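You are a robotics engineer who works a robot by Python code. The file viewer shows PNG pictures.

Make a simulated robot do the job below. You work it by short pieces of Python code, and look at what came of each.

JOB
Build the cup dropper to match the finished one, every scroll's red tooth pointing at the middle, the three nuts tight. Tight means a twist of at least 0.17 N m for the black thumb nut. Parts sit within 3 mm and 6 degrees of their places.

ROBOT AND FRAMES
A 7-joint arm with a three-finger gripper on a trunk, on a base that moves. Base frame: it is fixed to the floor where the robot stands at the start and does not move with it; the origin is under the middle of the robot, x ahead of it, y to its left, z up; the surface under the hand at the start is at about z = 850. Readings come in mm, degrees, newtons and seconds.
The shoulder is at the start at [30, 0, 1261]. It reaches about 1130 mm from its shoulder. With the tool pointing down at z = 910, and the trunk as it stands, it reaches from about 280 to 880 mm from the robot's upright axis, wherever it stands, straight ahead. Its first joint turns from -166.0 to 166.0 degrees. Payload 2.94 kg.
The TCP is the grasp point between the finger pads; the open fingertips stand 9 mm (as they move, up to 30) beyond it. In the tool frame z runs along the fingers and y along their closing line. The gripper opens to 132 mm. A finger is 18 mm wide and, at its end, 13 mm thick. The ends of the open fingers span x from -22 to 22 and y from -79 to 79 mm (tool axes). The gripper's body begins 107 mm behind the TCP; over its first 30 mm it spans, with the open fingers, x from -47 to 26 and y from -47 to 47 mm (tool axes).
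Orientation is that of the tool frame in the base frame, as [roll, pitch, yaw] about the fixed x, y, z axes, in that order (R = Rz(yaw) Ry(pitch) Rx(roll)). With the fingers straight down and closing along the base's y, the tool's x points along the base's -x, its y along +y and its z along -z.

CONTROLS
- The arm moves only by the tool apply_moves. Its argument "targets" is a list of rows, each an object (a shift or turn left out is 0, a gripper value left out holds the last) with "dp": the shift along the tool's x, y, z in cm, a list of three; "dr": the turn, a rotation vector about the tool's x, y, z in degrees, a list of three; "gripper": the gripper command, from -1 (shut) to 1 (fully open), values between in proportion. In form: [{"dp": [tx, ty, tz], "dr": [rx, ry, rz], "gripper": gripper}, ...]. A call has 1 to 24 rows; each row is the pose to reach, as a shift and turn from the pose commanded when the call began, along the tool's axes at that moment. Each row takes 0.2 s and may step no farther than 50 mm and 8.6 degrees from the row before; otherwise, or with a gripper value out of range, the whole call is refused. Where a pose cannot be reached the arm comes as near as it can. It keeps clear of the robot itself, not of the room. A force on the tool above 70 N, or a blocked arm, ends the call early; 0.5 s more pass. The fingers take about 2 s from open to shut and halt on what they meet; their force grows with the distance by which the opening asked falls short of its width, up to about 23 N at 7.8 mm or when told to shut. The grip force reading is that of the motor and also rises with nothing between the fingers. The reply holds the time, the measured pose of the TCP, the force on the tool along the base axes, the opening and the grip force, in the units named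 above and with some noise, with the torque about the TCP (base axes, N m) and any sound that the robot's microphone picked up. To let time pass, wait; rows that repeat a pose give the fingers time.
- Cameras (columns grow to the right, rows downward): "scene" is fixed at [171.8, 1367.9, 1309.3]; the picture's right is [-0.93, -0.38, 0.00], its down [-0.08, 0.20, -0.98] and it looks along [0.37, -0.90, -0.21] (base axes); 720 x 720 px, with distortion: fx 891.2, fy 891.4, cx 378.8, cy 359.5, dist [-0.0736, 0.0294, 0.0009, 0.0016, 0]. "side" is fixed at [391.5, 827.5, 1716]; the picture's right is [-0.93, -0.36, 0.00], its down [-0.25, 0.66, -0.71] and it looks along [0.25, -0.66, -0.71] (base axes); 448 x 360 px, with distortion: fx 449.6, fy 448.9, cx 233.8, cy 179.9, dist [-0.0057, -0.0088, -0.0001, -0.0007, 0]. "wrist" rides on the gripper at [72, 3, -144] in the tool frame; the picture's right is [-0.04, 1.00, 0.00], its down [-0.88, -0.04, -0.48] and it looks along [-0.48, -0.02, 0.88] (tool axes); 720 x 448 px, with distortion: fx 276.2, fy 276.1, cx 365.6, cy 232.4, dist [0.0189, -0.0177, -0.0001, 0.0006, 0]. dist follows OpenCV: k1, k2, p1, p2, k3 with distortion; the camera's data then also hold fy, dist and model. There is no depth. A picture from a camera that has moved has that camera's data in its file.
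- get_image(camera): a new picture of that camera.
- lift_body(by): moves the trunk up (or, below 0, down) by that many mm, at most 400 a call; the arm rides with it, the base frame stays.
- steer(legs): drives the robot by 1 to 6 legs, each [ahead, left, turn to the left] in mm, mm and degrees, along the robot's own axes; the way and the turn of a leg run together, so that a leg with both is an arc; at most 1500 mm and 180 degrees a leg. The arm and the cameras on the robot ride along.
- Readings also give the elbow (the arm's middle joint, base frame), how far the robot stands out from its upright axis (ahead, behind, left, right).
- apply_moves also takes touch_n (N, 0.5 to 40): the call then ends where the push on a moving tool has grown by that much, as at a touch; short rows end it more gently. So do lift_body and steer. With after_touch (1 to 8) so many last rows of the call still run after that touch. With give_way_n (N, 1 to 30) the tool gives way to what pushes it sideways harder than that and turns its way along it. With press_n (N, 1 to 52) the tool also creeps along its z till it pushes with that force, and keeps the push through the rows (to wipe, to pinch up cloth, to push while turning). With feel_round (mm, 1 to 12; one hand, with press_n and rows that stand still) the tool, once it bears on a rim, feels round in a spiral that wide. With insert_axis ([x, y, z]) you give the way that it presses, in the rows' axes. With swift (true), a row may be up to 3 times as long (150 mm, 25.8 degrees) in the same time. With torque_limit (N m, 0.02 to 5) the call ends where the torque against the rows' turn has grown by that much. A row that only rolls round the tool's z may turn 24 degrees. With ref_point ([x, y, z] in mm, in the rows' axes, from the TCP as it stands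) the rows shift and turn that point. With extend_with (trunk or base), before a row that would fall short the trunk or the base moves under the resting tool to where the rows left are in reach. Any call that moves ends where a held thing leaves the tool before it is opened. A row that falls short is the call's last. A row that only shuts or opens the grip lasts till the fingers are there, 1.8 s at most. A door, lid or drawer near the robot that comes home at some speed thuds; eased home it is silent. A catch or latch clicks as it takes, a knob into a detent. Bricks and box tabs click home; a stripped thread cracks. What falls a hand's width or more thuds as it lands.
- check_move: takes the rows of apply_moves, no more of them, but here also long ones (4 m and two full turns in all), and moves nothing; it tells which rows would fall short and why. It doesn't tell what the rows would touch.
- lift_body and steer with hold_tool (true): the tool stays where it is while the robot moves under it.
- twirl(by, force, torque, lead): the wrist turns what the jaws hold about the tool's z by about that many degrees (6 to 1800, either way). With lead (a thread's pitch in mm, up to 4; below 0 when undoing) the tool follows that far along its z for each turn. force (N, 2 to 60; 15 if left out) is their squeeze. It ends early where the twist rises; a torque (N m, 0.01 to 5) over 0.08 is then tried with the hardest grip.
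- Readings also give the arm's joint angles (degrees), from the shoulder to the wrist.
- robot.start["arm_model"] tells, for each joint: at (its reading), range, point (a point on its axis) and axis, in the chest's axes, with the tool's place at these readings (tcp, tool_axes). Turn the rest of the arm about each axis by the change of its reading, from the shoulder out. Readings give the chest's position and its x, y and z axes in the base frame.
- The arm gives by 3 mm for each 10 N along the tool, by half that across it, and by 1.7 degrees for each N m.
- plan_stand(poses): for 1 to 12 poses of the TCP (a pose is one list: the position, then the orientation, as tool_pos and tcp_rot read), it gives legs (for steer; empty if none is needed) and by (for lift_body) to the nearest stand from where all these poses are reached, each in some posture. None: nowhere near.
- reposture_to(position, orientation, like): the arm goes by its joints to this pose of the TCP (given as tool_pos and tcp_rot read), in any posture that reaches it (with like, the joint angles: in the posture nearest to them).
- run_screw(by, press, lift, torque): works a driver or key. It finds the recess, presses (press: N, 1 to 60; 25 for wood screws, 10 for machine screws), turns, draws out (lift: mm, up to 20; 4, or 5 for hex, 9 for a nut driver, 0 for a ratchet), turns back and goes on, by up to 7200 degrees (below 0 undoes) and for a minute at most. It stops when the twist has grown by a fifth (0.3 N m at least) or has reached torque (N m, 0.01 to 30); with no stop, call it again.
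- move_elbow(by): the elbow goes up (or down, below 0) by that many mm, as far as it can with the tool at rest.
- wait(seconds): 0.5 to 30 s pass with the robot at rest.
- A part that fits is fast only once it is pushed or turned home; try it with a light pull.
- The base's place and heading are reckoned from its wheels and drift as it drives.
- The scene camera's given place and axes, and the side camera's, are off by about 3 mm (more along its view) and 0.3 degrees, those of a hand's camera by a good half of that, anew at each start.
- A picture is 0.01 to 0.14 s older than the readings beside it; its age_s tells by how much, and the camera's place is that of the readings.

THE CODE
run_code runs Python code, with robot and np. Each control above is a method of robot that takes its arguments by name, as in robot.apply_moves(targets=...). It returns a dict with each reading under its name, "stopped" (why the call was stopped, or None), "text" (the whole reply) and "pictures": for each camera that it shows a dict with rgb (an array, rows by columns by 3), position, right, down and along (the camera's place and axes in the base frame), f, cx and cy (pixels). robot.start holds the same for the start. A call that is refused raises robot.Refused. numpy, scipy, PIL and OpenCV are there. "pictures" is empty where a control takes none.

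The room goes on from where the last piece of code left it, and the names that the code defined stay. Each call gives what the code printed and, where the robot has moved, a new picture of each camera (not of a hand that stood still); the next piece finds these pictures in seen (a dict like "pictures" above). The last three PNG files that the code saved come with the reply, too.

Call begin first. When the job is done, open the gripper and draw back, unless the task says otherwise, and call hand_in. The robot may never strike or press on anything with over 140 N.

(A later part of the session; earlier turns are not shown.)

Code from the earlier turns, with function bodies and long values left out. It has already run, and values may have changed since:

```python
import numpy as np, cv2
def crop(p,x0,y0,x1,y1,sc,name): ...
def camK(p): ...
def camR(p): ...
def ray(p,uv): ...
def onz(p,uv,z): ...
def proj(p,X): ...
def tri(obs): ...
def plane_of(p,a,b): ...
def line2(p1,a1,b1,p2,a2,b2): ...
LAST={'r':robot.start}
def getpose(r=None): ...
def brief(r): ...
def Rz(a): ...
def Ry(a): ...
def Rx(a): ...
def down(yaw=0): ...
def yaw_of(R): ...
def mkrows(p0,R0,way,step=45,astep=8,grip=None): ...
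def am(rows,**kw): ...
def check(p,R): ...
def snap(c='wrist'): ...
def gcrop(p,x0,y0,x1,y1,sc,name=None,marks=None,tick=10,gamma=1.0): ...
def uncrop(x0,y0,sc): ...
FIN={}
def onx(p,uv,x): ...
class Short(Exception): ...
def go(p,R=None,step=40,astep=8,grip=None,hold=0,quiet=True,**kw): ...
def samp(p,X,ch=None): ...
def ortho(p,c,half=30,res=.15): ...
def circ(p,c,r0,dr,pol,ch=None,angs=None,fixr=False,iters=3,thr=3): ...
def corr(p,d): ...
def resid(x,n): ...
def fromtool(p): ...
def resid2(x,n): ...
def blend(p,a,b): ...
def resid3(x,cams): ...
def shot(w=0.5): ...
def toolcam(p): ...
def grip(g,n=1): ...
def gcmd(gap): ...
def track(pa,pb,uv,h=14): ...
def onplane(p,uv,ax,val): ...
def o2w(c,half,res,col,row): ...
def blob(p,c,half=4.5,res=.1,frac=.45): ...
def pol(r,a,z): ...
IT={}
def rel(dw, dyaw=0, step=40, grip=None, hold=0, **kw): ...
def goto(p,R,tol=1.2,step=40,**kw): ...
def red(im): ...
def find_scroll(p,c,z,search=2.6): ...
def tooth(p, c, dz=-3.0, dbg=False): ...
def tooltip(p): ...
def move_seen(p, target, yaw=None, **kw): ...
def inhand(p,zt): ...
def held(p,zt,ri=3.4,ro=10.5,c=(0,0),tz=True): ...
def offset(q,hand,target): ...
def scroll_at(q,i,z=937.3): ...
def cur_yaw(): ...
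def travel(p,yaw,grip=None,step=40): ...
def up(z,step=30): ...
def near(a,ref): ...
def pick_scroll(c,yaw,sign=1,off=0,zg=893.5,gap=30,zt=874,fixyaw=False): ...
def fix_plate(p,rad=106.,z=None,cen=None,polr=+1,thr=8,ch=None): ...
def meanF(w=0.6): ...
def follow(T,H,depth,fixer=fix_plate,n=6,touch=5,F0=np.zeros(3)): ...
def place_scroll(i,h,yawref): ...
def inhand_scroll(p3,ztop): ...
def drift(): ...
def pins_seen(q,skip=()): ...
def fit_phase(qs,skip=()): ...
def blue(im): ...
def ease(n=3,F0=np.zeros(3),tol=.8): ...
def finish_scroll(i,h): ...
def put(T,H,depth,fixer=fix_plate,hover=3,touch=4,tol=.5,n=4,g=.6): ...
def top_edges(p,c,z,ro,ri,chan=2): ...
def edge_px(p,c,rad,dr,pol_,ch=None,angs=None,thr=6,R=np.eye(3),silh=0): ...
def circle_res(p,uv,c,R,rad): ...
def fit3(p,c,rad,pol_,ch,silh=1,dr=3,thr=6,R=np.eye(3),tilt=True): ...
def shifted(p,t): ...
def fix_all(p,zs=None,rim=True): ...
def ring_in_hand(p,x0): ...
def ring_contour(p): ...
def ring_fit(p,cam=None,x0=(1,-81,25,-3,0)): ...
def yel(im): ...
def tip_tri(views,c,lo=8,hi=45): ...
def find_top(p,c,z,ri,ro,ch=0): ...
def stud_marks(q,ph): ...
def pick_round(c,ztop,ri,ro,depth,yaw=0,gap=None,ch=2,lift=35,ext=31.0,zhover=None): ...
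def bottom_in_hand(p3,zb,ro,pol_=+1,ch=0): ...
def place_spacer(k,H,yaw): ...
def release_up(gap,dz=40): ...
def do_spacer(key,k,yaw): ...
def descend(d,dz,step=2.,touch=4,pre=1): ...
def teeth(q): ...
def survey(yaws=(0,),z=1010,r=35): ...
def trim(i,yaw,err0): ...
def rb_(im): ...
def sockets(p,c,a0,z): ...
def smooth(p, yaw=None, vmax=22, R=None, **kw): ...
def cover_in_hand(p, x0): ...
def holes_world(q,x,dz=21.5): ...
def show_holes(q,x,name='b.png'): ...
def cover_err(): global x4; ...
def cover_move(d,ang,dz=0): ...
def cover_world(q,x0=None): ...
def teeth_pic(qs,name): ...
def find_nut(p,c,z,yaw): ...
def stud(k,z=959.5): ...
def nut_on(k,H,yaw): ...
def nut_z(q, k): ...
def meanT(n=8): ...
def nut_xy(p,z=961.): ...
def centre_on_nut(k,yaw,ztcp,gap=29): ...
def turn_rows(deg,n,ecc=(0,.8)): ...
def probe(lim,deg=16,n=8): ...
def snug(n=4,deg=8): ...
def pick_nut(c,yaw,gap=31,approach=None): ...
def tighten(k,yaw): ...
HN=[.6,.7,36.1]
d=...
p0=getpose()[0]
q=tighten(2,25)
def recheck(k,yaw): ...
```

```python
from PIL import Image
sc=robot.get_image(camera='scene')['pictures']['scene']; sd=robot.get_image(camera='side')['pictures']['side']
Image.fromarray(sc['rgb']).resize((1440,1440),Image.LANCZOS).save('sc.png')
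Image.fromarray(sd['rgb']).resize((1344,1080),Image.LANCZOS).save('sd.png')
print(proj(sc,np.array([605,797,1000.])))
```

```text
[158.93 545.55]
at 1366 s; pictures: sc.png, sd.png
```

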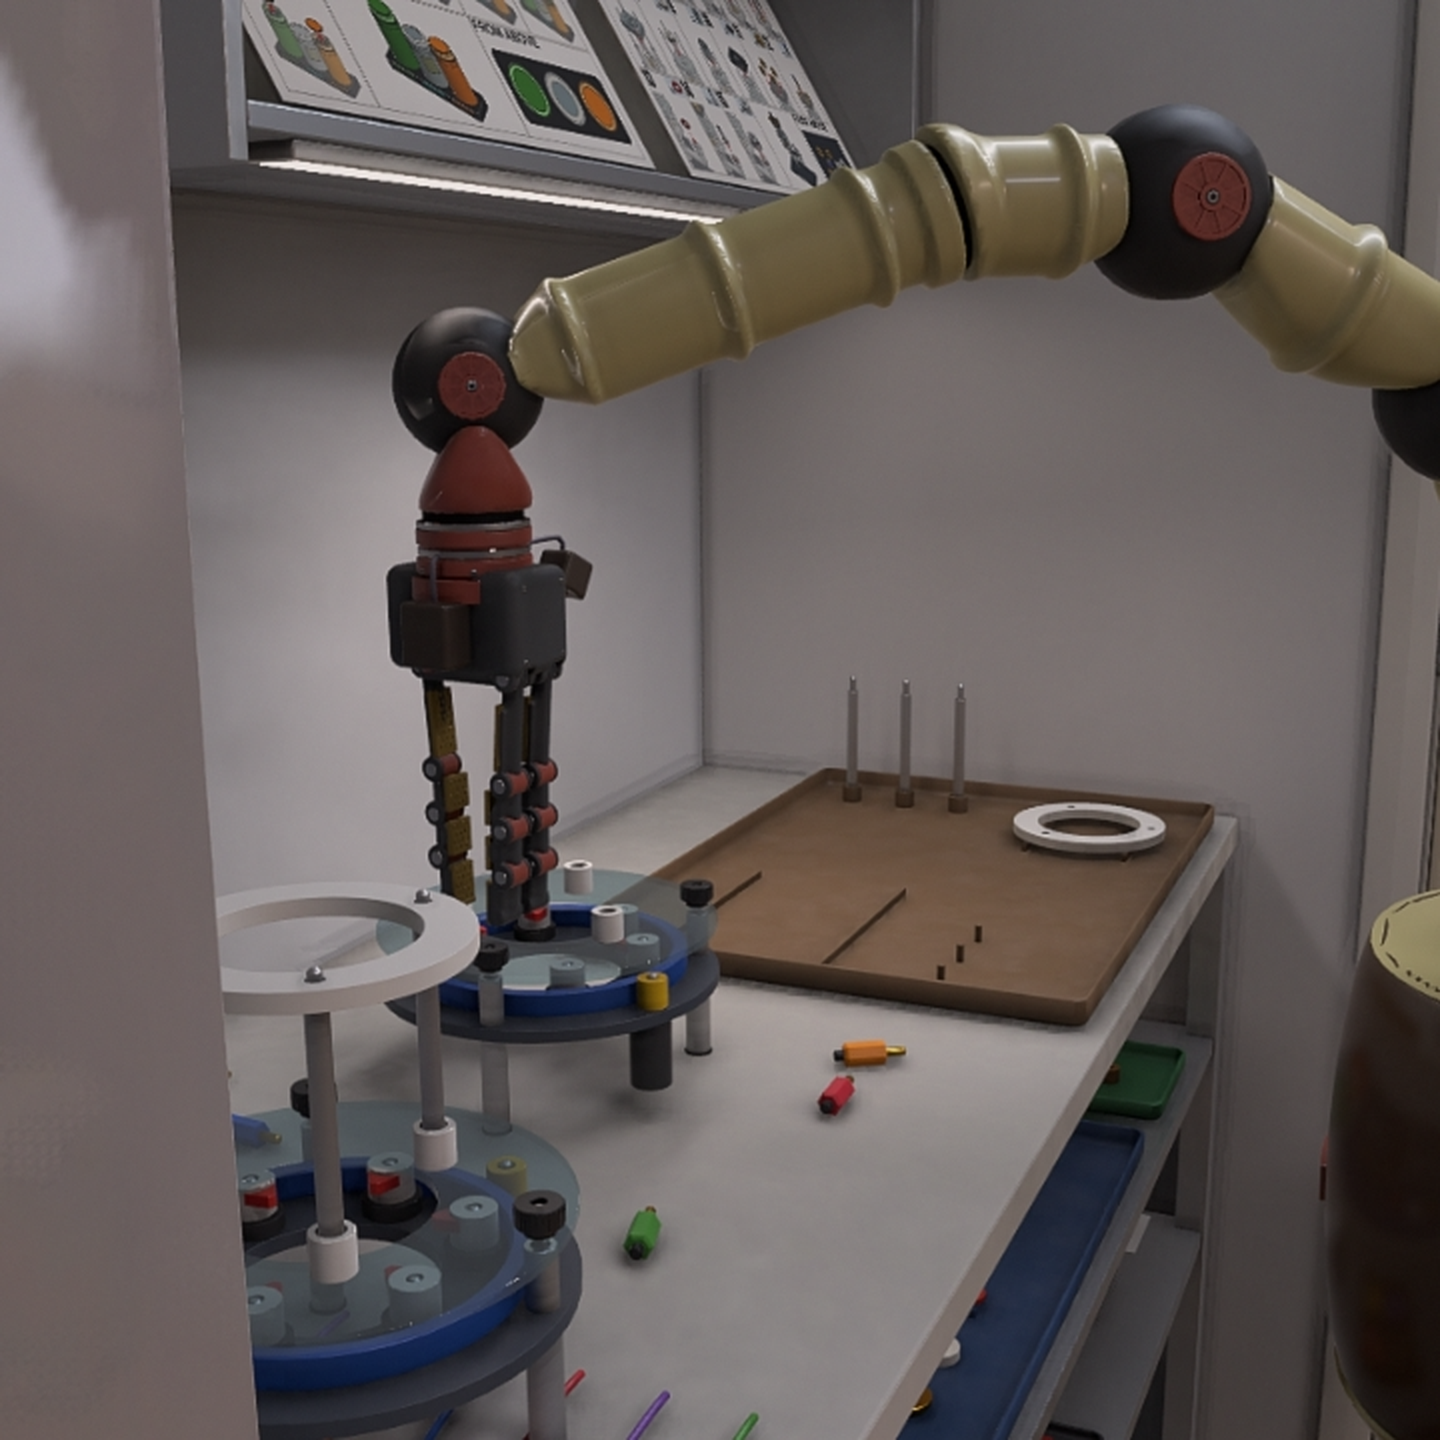

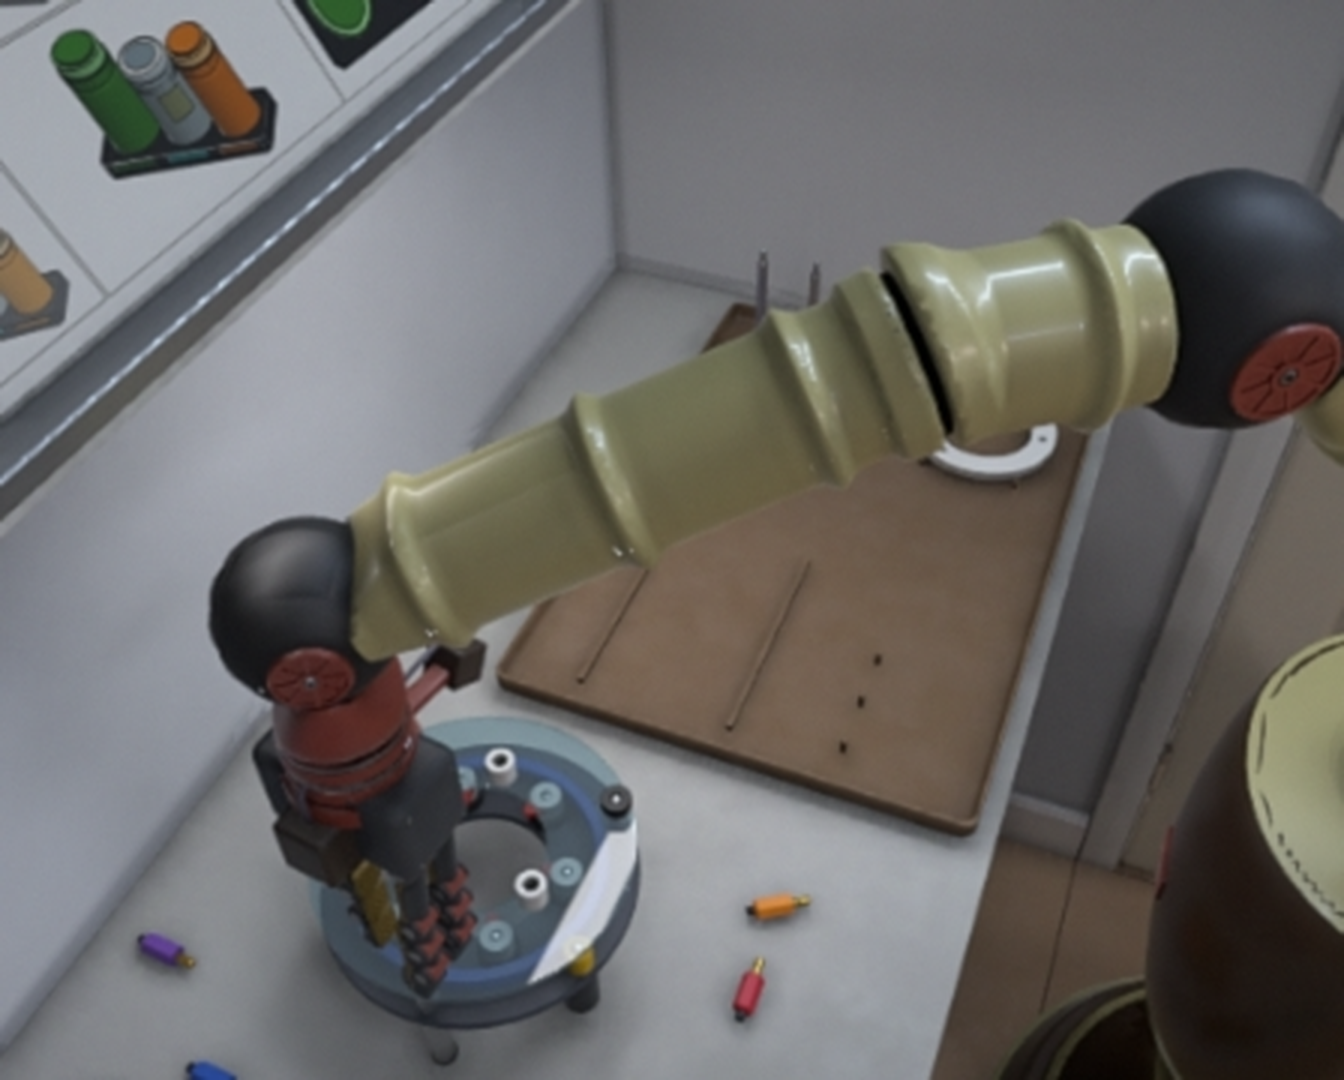

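```python
print(brief(LAST['r'])); print(LAST['r']['text'])
```

```text
t=1365.9 pos=[692.2, 517.0, 1016.6] rot=[179.9, 0.0, -97.6] F=[-0.6, -0.1, 0.3] T=[0.0, -0.01, 0.02] gap=30.5 gf=0.1 stop=None
t: 1365.9
tool_pos: [692.2, 517.0, 1016.6]
tcp_rot: [179.9, 0.0, -97.6]
wrist_force: [-0.6, -0.1, 0.3]
ft_torque: [0.0, -0.01, 0.02]
finger_gap: 30.5
grasp_force: 0.1
joint angles: [-33.4, 35.5, 15.5, 58.2, 0.1, 70.4, -49.4]
elbow: [347.7, 293.1, 1387.4]
joints allow a turn about the tool's z of: [220.0, -120.0]
trunk travel left (down, up): [-160.0, 380.0]
robot x, y, heading: [39.9, 109.8, -0.3]
stands out: [708.0, 273.0, 468.0, 270.0]
chest position: [47.2, 116.0, 1095.5]
chest axes: [[1.0, -0.0073, -0.0052], [0.0073, 1.0, -0.004], [0.0052, 0.004, 1.0]]
at 1366 s; pictures: none, as the robot has not moved
```

```python
m=recheck(2,25); print(m, brief(LAST['r']))
```

```text
  centre [  0.94  -0.7  -18.39] (array([-0.11,  0.11, 39.18]), 1.0) (array([ 0.03, -0.02,  0.04]), np.float64(0.27), 229, 291)
  centre [ 0.64  0.95 -2.53] (array([-0.7 ,  1.67, 23.33]), 1.0) (array([0.8 , 1.2 , 0.31]), np.float64(0.3), 205, 287)
  centre [ 0.57 -0.01 -0.32] (array([-0.12,  0.66, 21.12]), 1.0) (array([ 0.49,  0.48, -0.39]), np.float64(0.27), 196, 282)
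  twist [0.32, 0.24, 0.22, 0.18, 0.14, 0.23] mean 0.222 F [1.8, 2.5, 2.2] gap 19.4
0.22166666666666668 t=1387.1 pos=[791.4, 384.6, 1016.6] rot=[179.8, 0.0, 157.1] F=[0.0, -0.1, 0.1] T=[-0.02, 0.0, 0.0] gap=29.0 gf=0.0 stop=None
at 1387 s; pictures: scene, wrist, side
```

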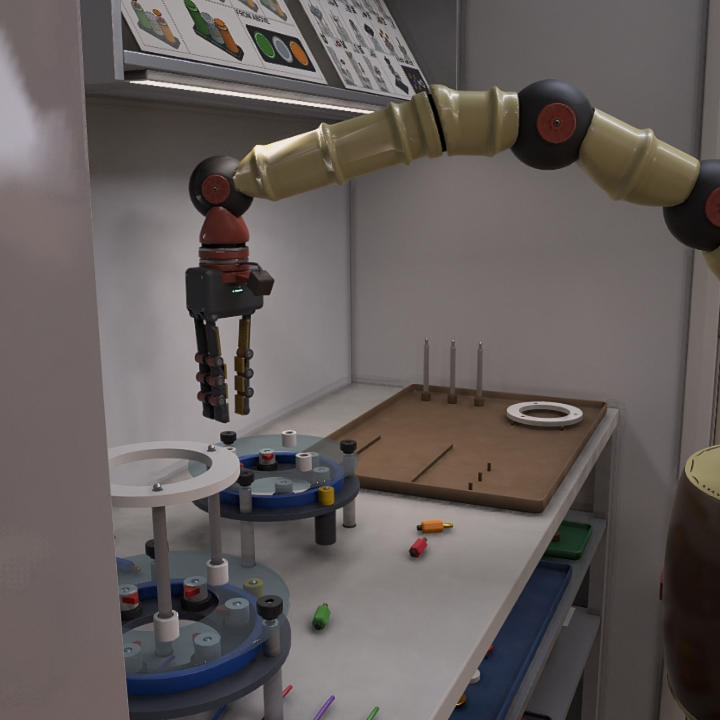

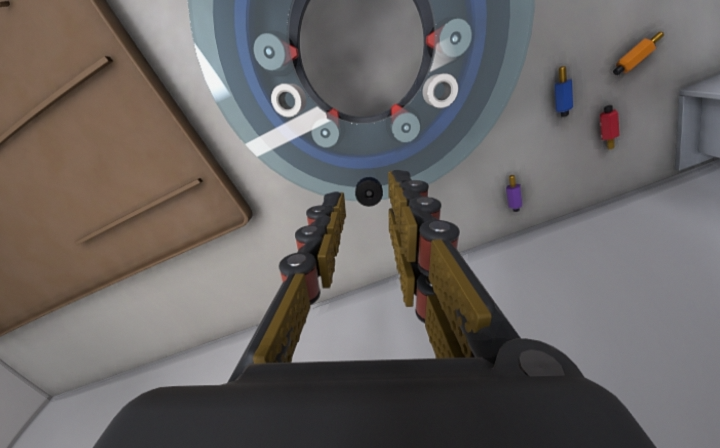

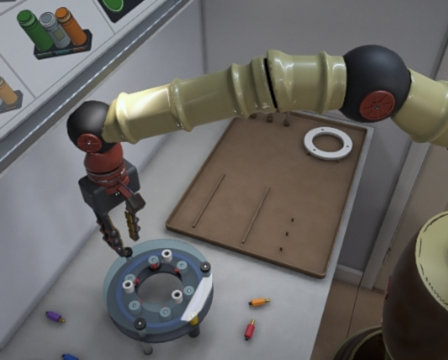

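```python
up(1040)
travel([700,150,1045],0,grip=gcmd(36))
travel([682,-200,1045],-60)
pa=shot()
travel([682,-255,1045],0)
pb=shot()
travel([620,-215,1045],-30)
pc=shot()
for n,p in zip('abc',(pa,pb,pc)):
    mk=[proj(p,IT[k]) for k in ('rod1','rod2','rod3')]+[proj(p,np.r_[IT[k][:2],866]) for k in ('rod1','rod2','rod3')]
    m=np.array(mk); print(m)
    gcrop(p,m[:,0].min()-50,m[:,1].min()-40,m[:,0].max()+50,m[:,1].max()+40,4,f'r{n}.png',marks=mk)
```

```text
[[271.6  221.05]
 [329.19 246.84]
 [381.22 270.28]
 [298.19 181.61]
 [339.19 201.88]
 [377.24 220.66]]
[[342.51 113.47]
 [347.52 188.08]
 [351.43 246.65]
 [349.2  102.91]
 [352.15 156.25]
 [354.63 201.14]]
[[317.84 224.85]
 [352.28 268.95]
 [381.32 306.31]
 [331.35 184.75]
 [355.84 219.71]
 [377.41 250.5 ]]
at 1398 s; pictures: scene, wrist, side, ra.png, rb.png, rc.png
```

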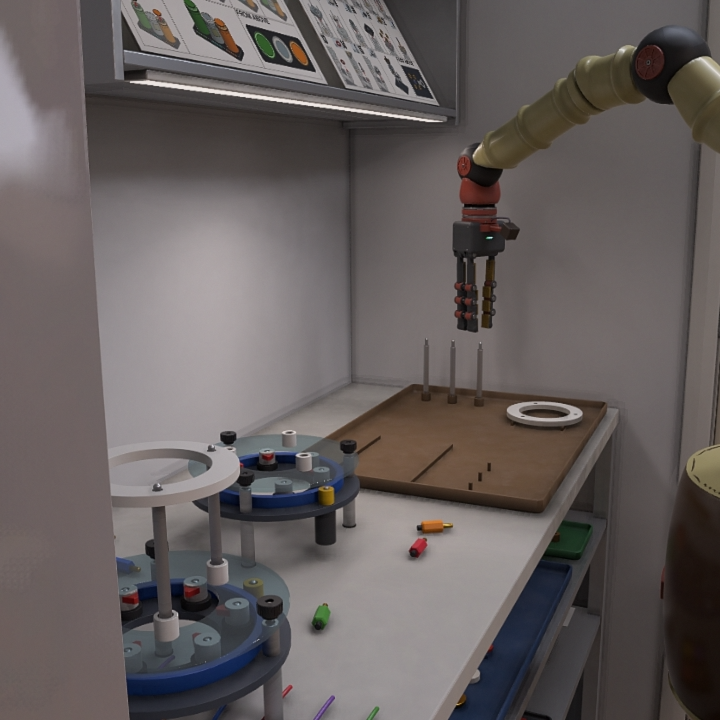

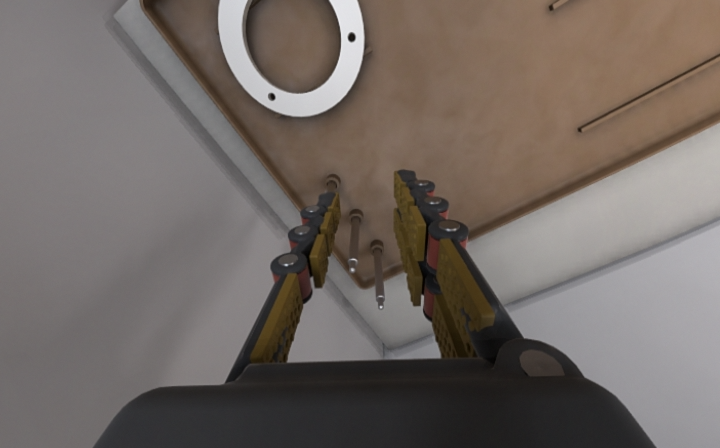

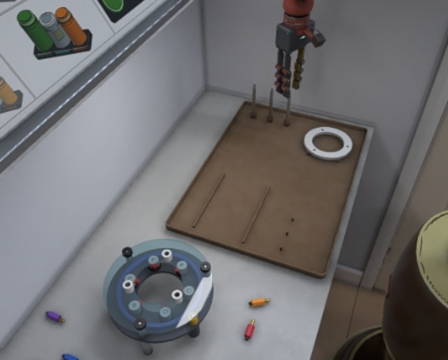

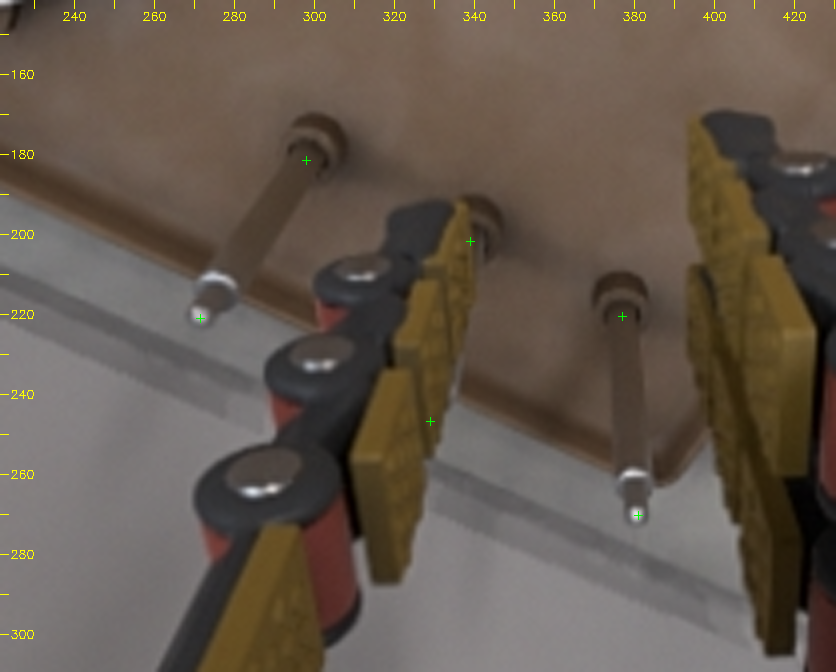

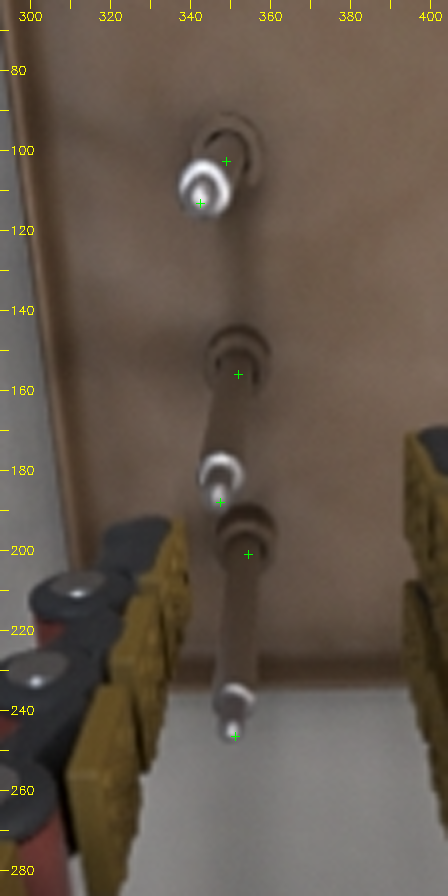

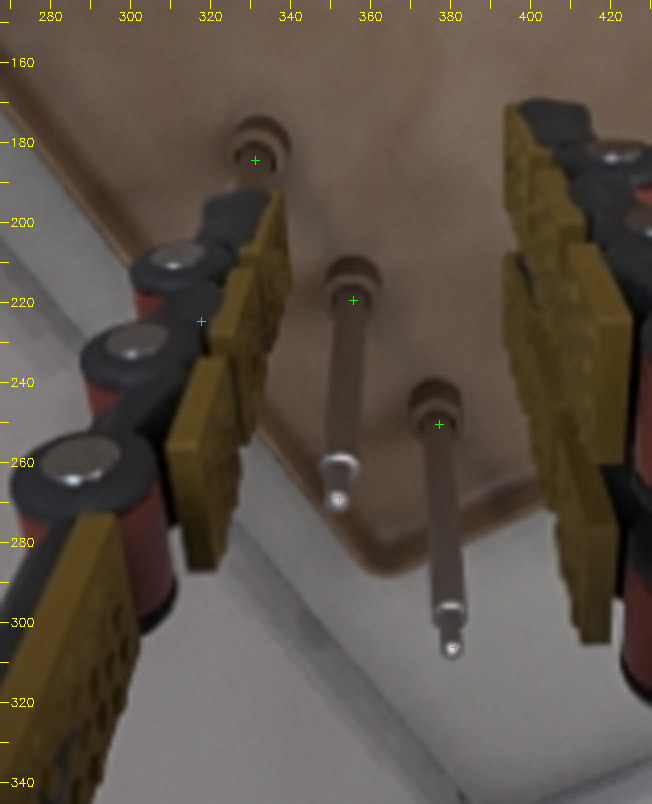

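```python
t1,e1=tri([(pa,(271.6,220.3)),(pb,(342.8,111.5))]); t2,e2=tri([(pb,(347.1,186.3)),(pc,(351.9,269.2))]); t3,e3=tri([(pa,(380.7,270.2)),(pb,(350.7,245.3)),(pc,(380.4,306.6))])
print(t1,e1,t2,e2,t3,e3)
ROD=[np.array([626.7,-268.4]),np.array([681.8,-269.2]),np.array([736.9,-269.8])]
def rodmarks(p,c,z0=852,z1=974,r=5):
    o=np.array(p['position']); v=np.array([c[0]-o[0],c[1]-o[1]]); n=np.array([-v[1],v[0]])/np.linalg.norm(v)
    zz=np.linspace(z0+12,z1-12,14)
    return [proj(p,np.c_[np.tile(c[:2]+s*r*n,(14,1)),zz]) for s in (-1,1)]+[proj(p,[c[0],c[1],z1])]
c=ROD[0]
goto([c[0],c[1]-1,1020],down(0)); grip(gcmd(30),2)
p=shot(); gcrop(p,320,140,410,300,6,'r1.png',marks=rodmarks(p,c))
print(brief(LAST['r']), tooltip(p))
```

```text
[ 626.52 -268.54  972.18] [0.42, 0.42] [ 680.68 -269.02  975.61] [0.57, 0.57] [ 736.98 -270.55  973.35] [0.35, 0.62, 0.59]
t=1401.1 pos=[626.6, -270.6, 1019.3] rot=[-179.9, -0.1, -179.9] F=[0.3, -0.2, 0.1] T=[0.01, 0.03, 0.0] gap=29.5 gf=0.1 stop=None [ 626.54 -270.85 1019.82]
at 1401 s; pictures: scene, wrist, side, r1.png
```

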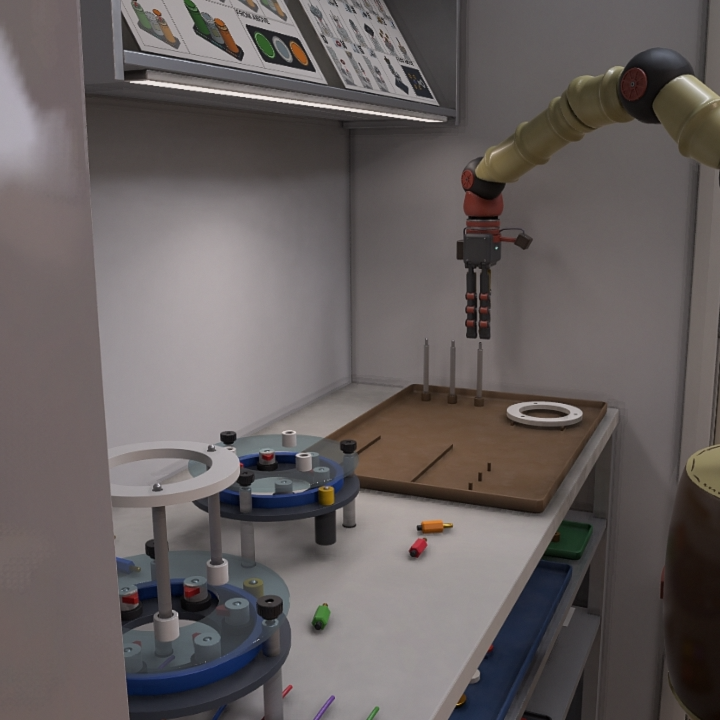

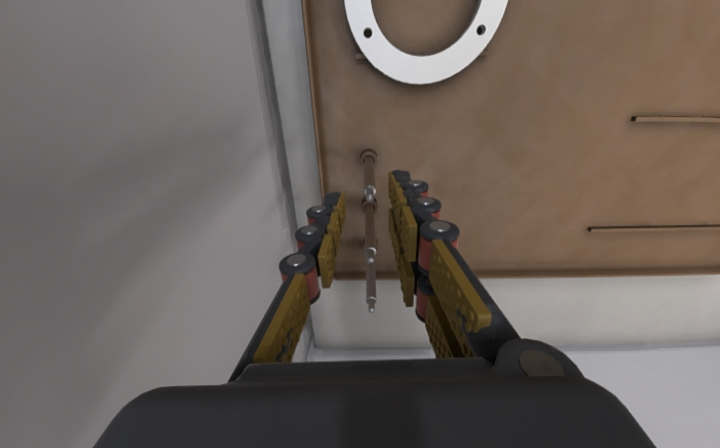

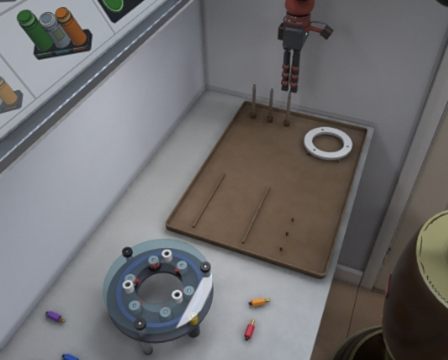

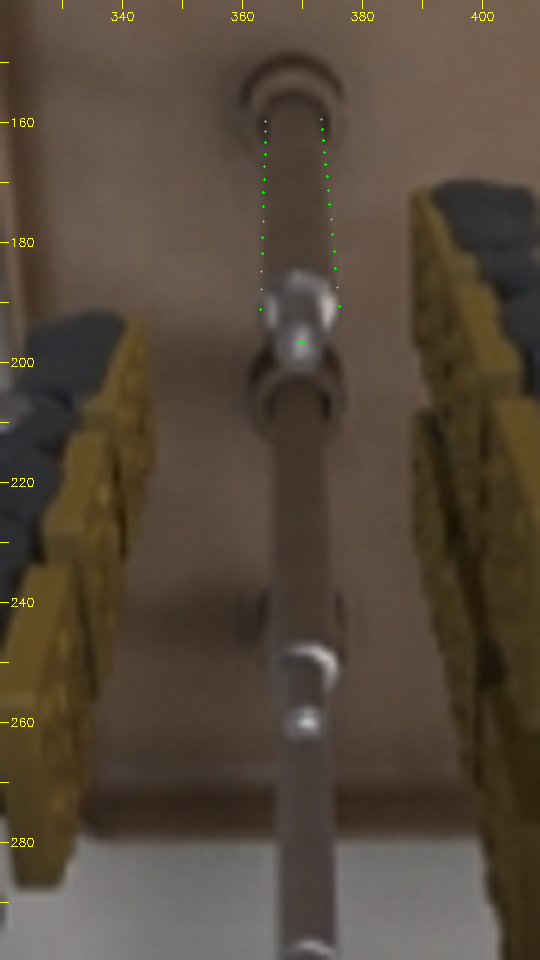

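```python
r=go([c[0],c[1]-1,975],down(0),step=6,touch_n=4); print(brief(r))
p1=shot()
r=go([c[0],c[1]-1,921],down(0),step=6,touch_n=4); print(brief(r))
p2=shot(); print(tooltip(p1),tooltip(p2))
gcrop(p1,320,140,410,300,6,'r1.png',marks=rodmarks(p1,c))
gcrop(p2,320,160,420,340,6,'r2.png',marks=rodmarks(p2,c))
sc=snap('scene'); gcrop(sc,440,290,520,420,8,'r3.png')
```

```text
t=1403.4 pos=[627.2, -270.6, 976.3] rot=[-179.9, -0.2, -179.9] F=[0.6, 0.4, 0.1] T=[-0.01, -0.03, -0.01] gap=29.5 gf=0.1 stop=None
t=1406.6 pos=[628.0, -267.2, 922.0] rot=[179.9, 0.2, 179.7] F=[0.7, -0.2, 1.3] T=[0.02, 0.0, 0.01] gap=29.5 gf=0.0 stop=None
[ 627.06 -270.05  976.44] [ 627.53 -267.38  921.31]
at 1407 s; pictures: scene, wrist, side, r1.png, r2.png, r3.png
```

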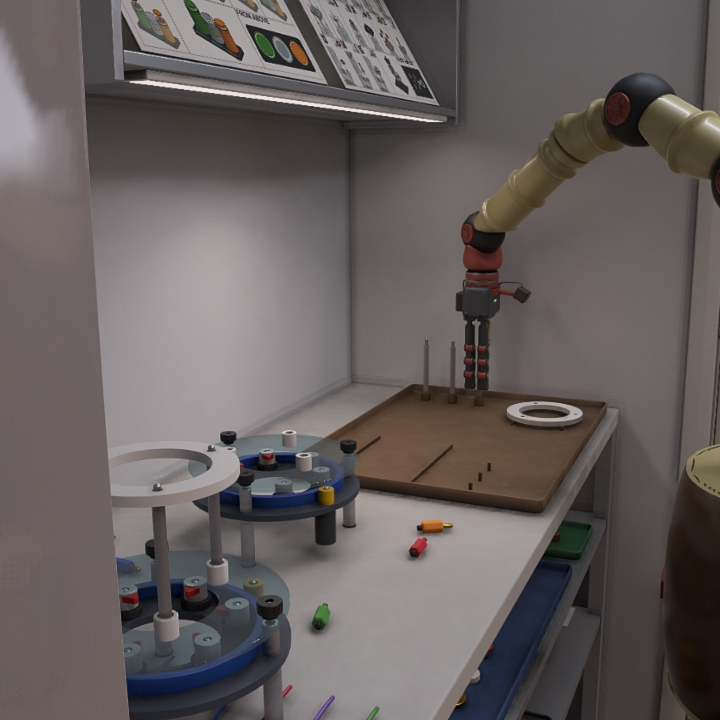

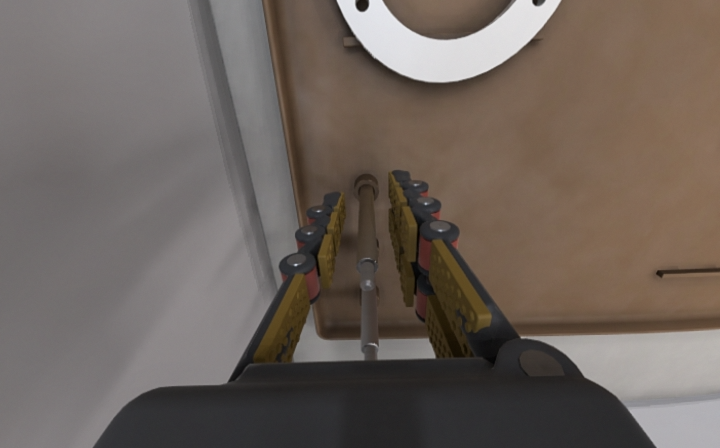

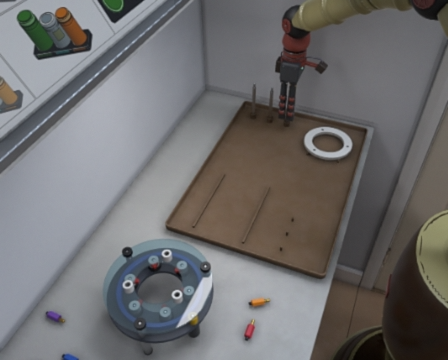

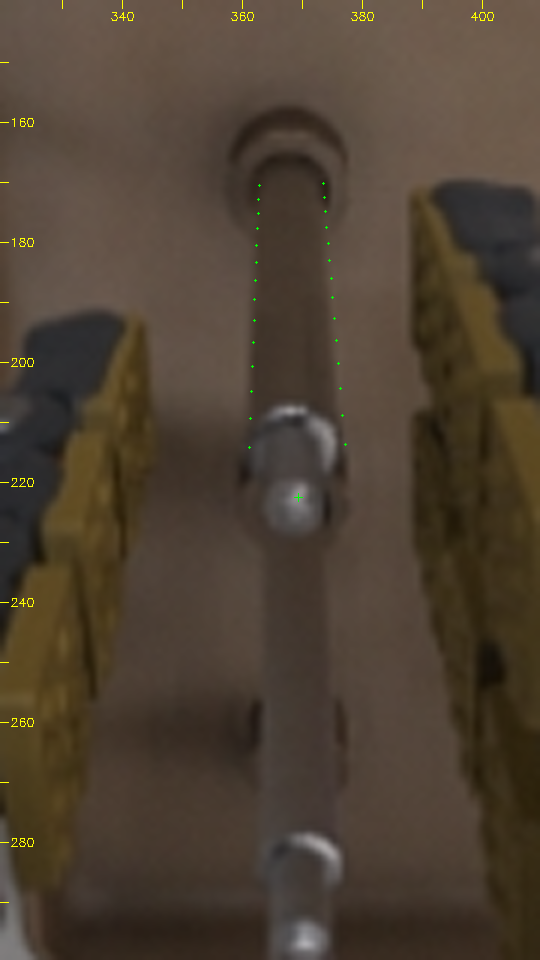

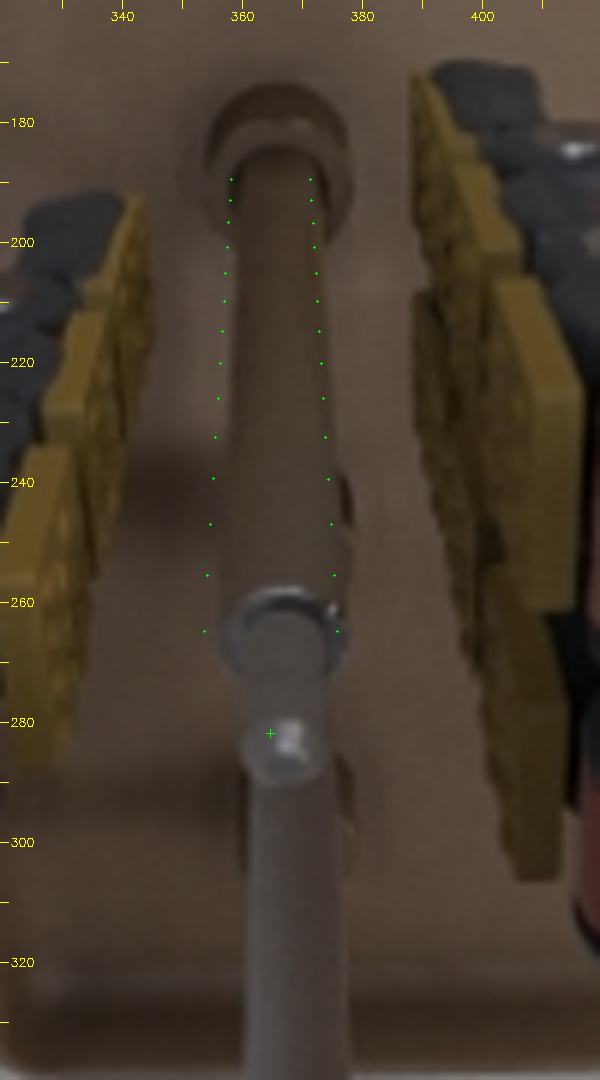

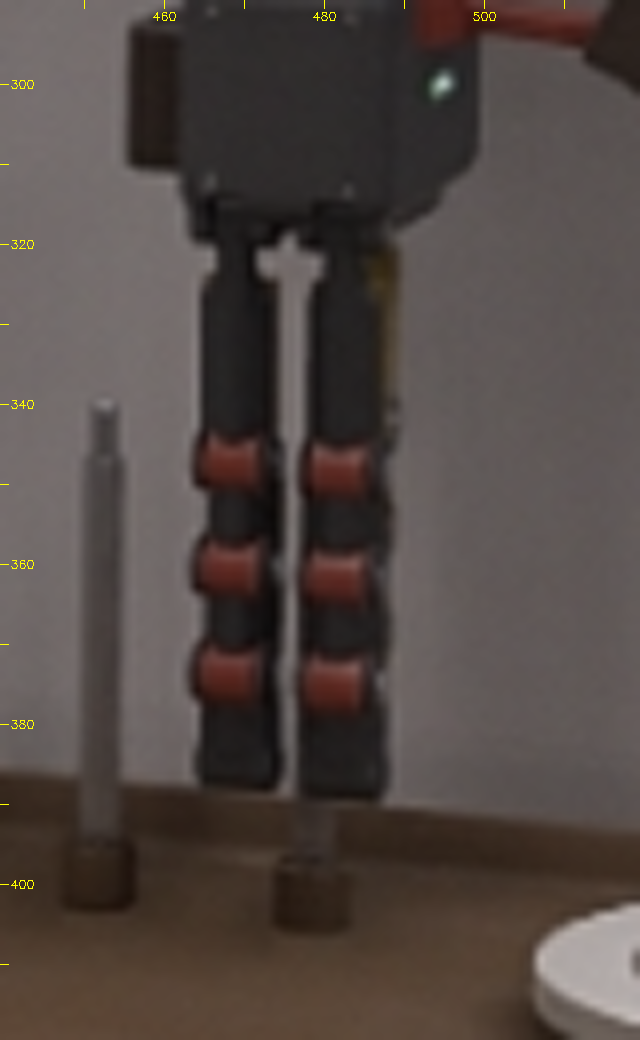

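```python
rel([0,-.5,0],hold=1)
F0=meanF(1.0); print('F0',F0)
grip(gcmd(14),2); grip(-1,5); print(brief(LAST['r'])); print('F',meanF(1.0)-F0)
p=shot(); print(tooltip(p), brief(LAST['r']))
gcrop(p,320,160,420,340,6,'r2.png',marks=rodmarks(toolcam(p),[0,1,0]) if False else None)
sc=snap('scene'); gcrop(sc,440,290,520,420,8,'r3.png')
```

```text
F0 [ 0.3 -0.5  0.3]
t=1411.4 pos=[627.6, -269.2, 920.9] rot=[-180.0, 0.2, 179.7] F=[1.2, -1.6, 0.6] T=[-0.12, -0.07, 0.01] gap=7.1 gf=22.2 stop=None
F [-0.2 -1.7 -0.8]
[ 627.06 -269.02  921.03] t=1412.9 pos=[627.6, -269.2, 920.9] rot=[-180.0, 0.2, 179.7] F=[0.2, -1.9, 0.9] T=[-0.12, 0.01, 0.01] gap=7.1 gf=22.6 stop=None
at 1413 s; pictures: scene, wrist, side, r2.png, r3.png
```

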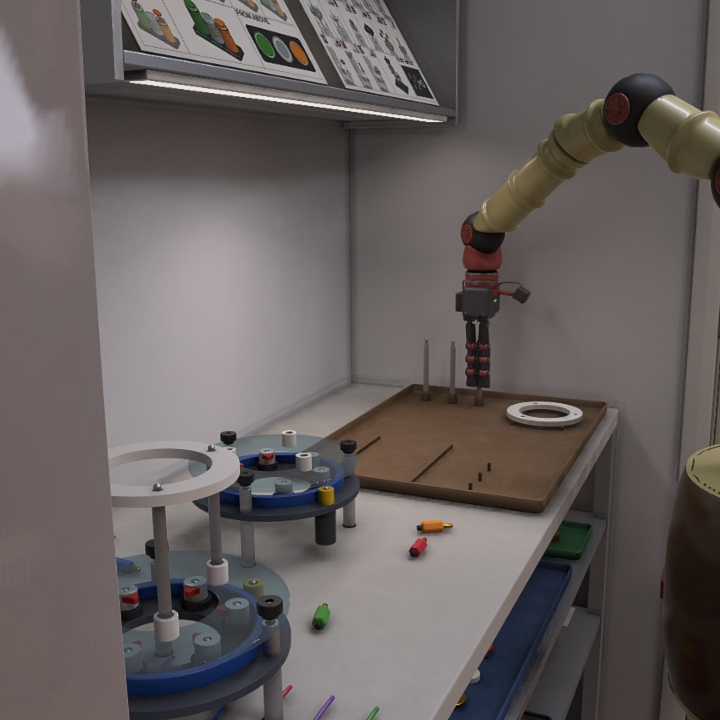

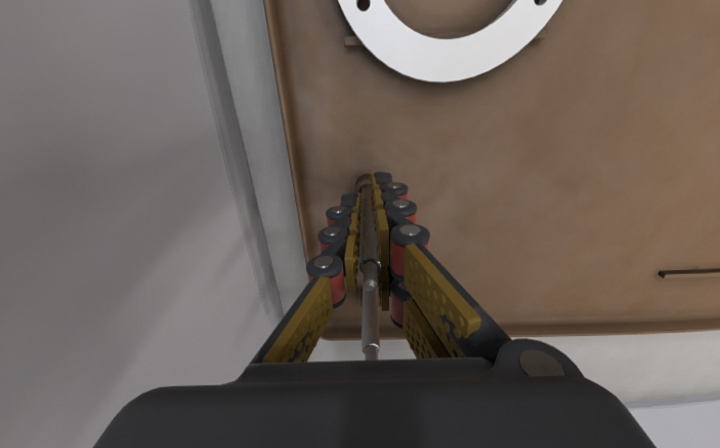

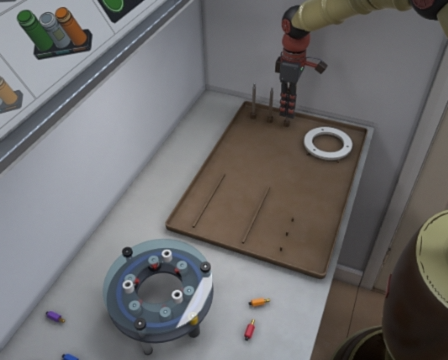

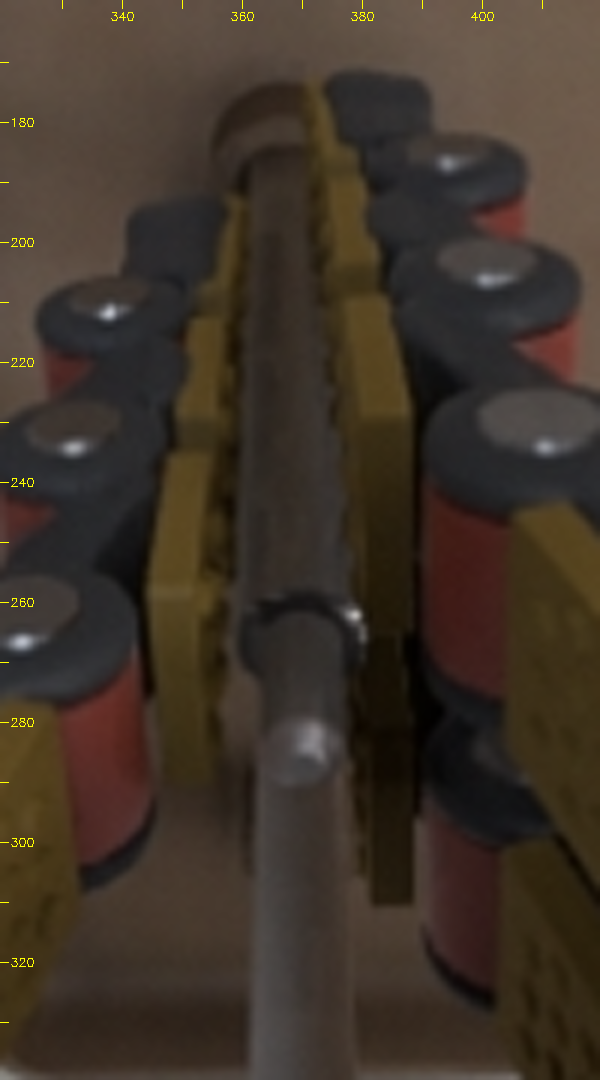

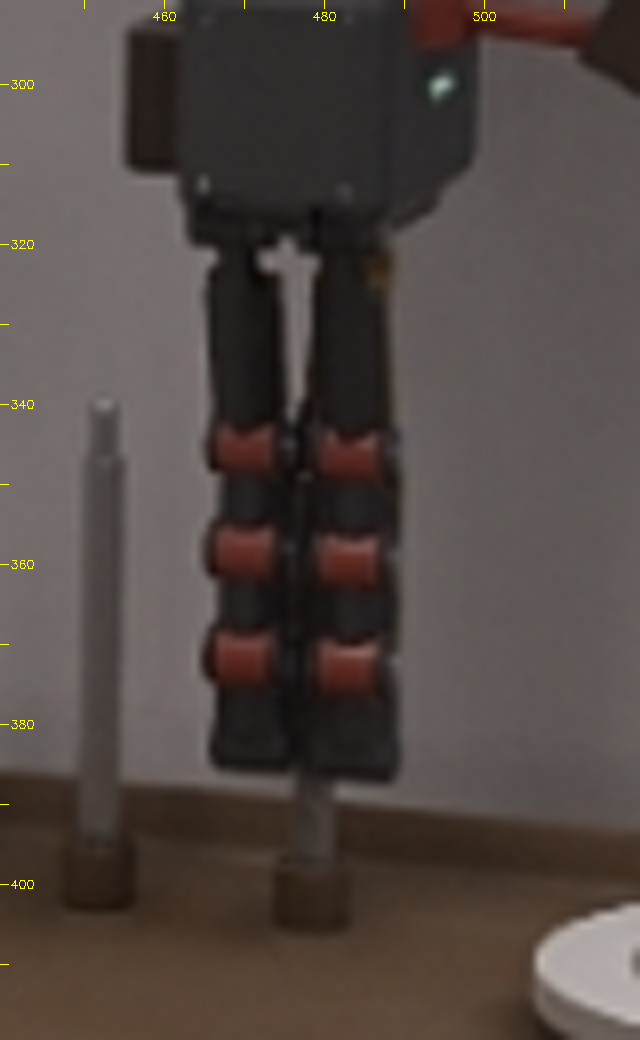

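```python
rel([0,-.5,0],hold=1); print(meanF(1.0)-F0)
r=rel([0,0,25],step=2,touch_n=6); print(brief(r))
if not r['stopped']:
    smooth([627,-268,1052],0); print(brief(LAST['r'])); F1=meanF(1.5); print(F1)
    p=shot(); t=toolcam(p)
    mk=[proj(t,np.array([[0,1+s*5,z] for z in np.linspace(-41,69,20)])) for s in (-1,1)]+[proj(t,[0,1,-53]),proj(t,[0,1,69]),proj(t,[5,1,69])]
    gcrop(p,320,160,420,340,6,'r2.png',marks=mk,gamma=.7)
    sc=snap('scene'); u=proj(sc,getpose()[0]); gcrop(sc,u[0]-40,u[1]-60,u[0]+40,u[1]+70,8,'r3.png')
```

```text
[ 0.1  0.6 -1.6]
t=1417.5 pos=[626.9, -269.0, 947.3] rot=[179.8, 0.2, 179.7] F=[0.7, 0.6, -1.2] T=[0.0, -0.01, -0.04] gap=7.1 gf=22.8 stop=None
t=1419.4 pos=[625.8, -267.4, 1050.5] rot=[180.0, -0.2, -179.9] F=[0.5, 0.1, -1.1] T=[0.0, -0.02, 0.0] gap=6.7 gf=22.8 stop=None
[-0.5 -0.1  0.1]
at 1421 s; pictures: scene, wrist, side, r2.png, r3.png
```

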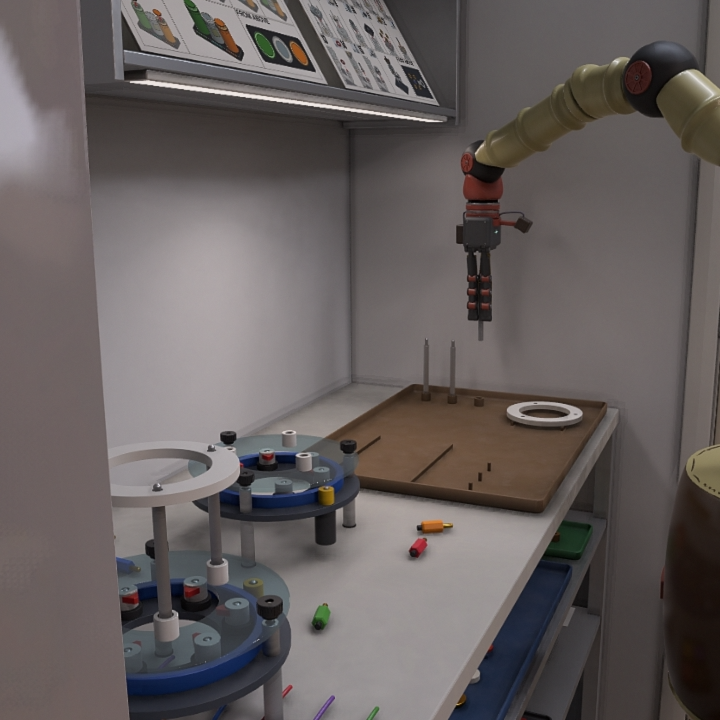

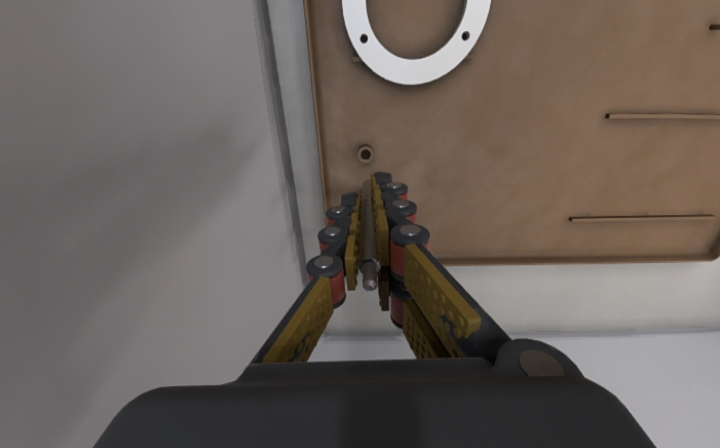

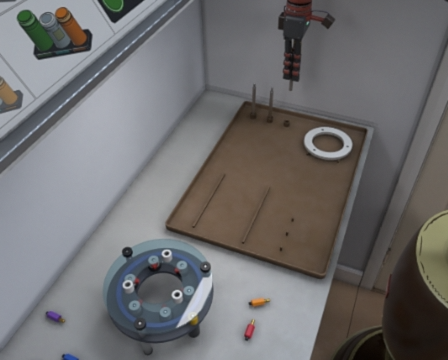

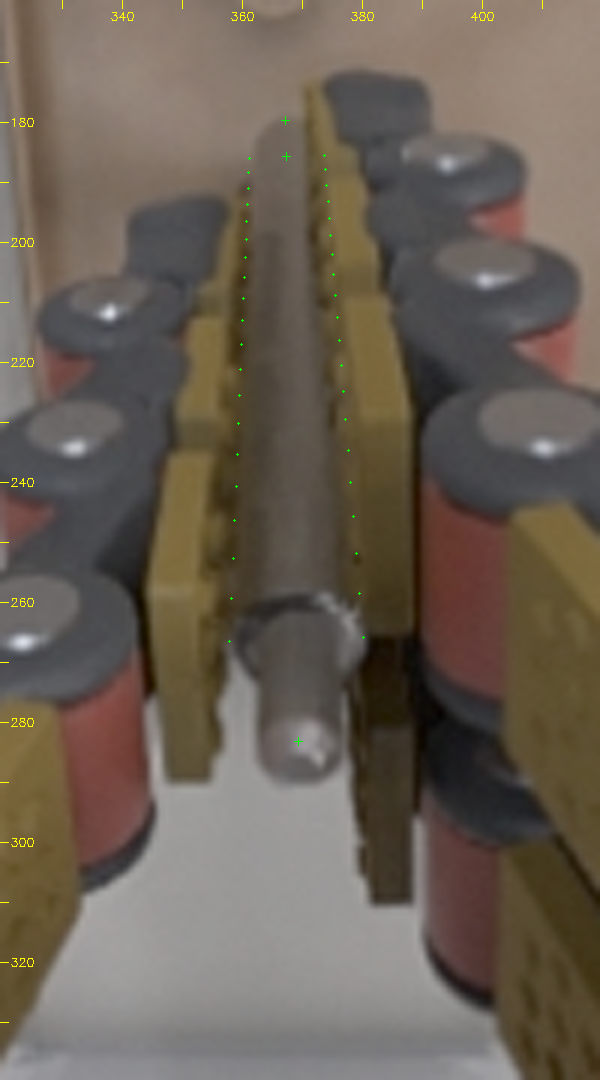

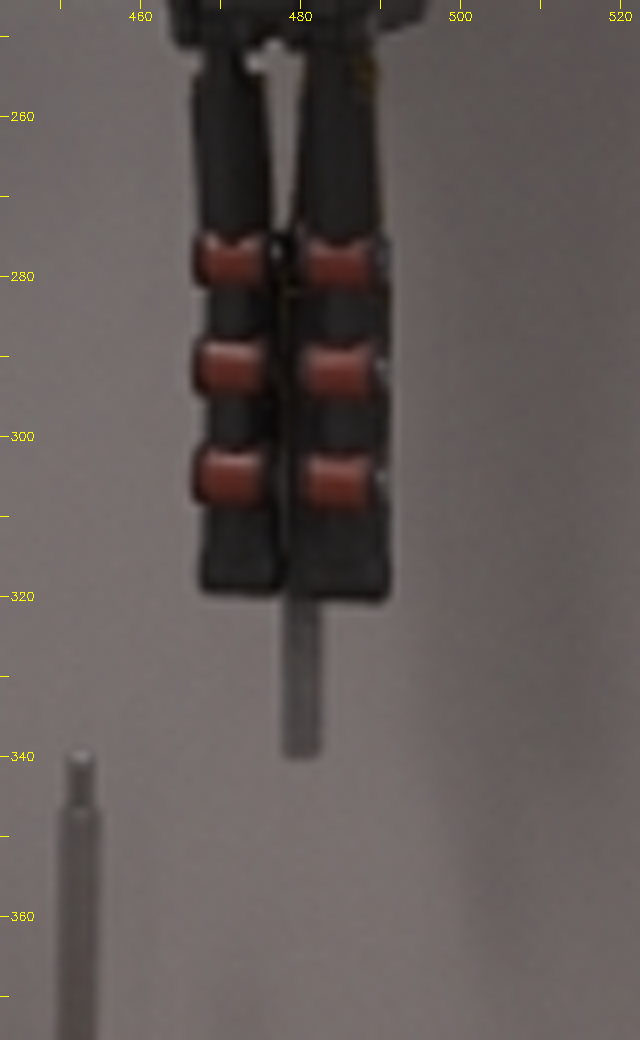

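```python
def sock(k,z=964.9): return np.array([704.4+57*np.cos(np.radians(37.9+120*k)),422.65+57*np.sin(np.radians(37.9+120*k)),z])
H=np.array([0,1.2,69.])
smooth([660,100,1052],0,vmax=35)
T=sock(0); smooth([T[0],T[1]-1.2,1050],0,vmax=35); print(brief(LAST['r']))
p=shot(); q=fix_all(p); print(q['fit'], cover_world(q), offset(q,H,T))
u=proj(q,T); a=np.radians(np.arange(0,360,15))
ring=lambda c,r:np.c_[c[0]+r*np.cos(a),c[1]+r*np.sin(a),np.full(len(a),c[2])]
gcrop(q,u[0]-40,u[1]-40,u[0]+40,u[1]+50,9,'r2.png',marks=[proj(q,ring(T,9.5)),proj(q,ring(T,5.3))],gamma=.8)
sc=snap('scene'); u=proj(sc,T); gcrop(sc,u[0]-40,u[1]-70,u[0]+40,u[1]+30,8,'r3.png')
```

```text
t=1429.9 pos=[750.6, 456.2, 1048.3] rot=[-179.9, 0.1, -180.0] F=[-1.0, 0.0, -1.0] T=[-0.04, 0.01, 0.01] gap=6.7 gf=22.6 stop=None
(array([ 0.01, -0.54,  0.26]), np.float64(0.05), 285, 371) (array([704.71, 421.7 , 964.31,  -0.05,   0.14,  37.6 ]), [31, 60, 59]) [ -1.04   1.3  -14.3 ]
at 1430 s; pictures: scene, wrist, side, r2.png, r3.png
```

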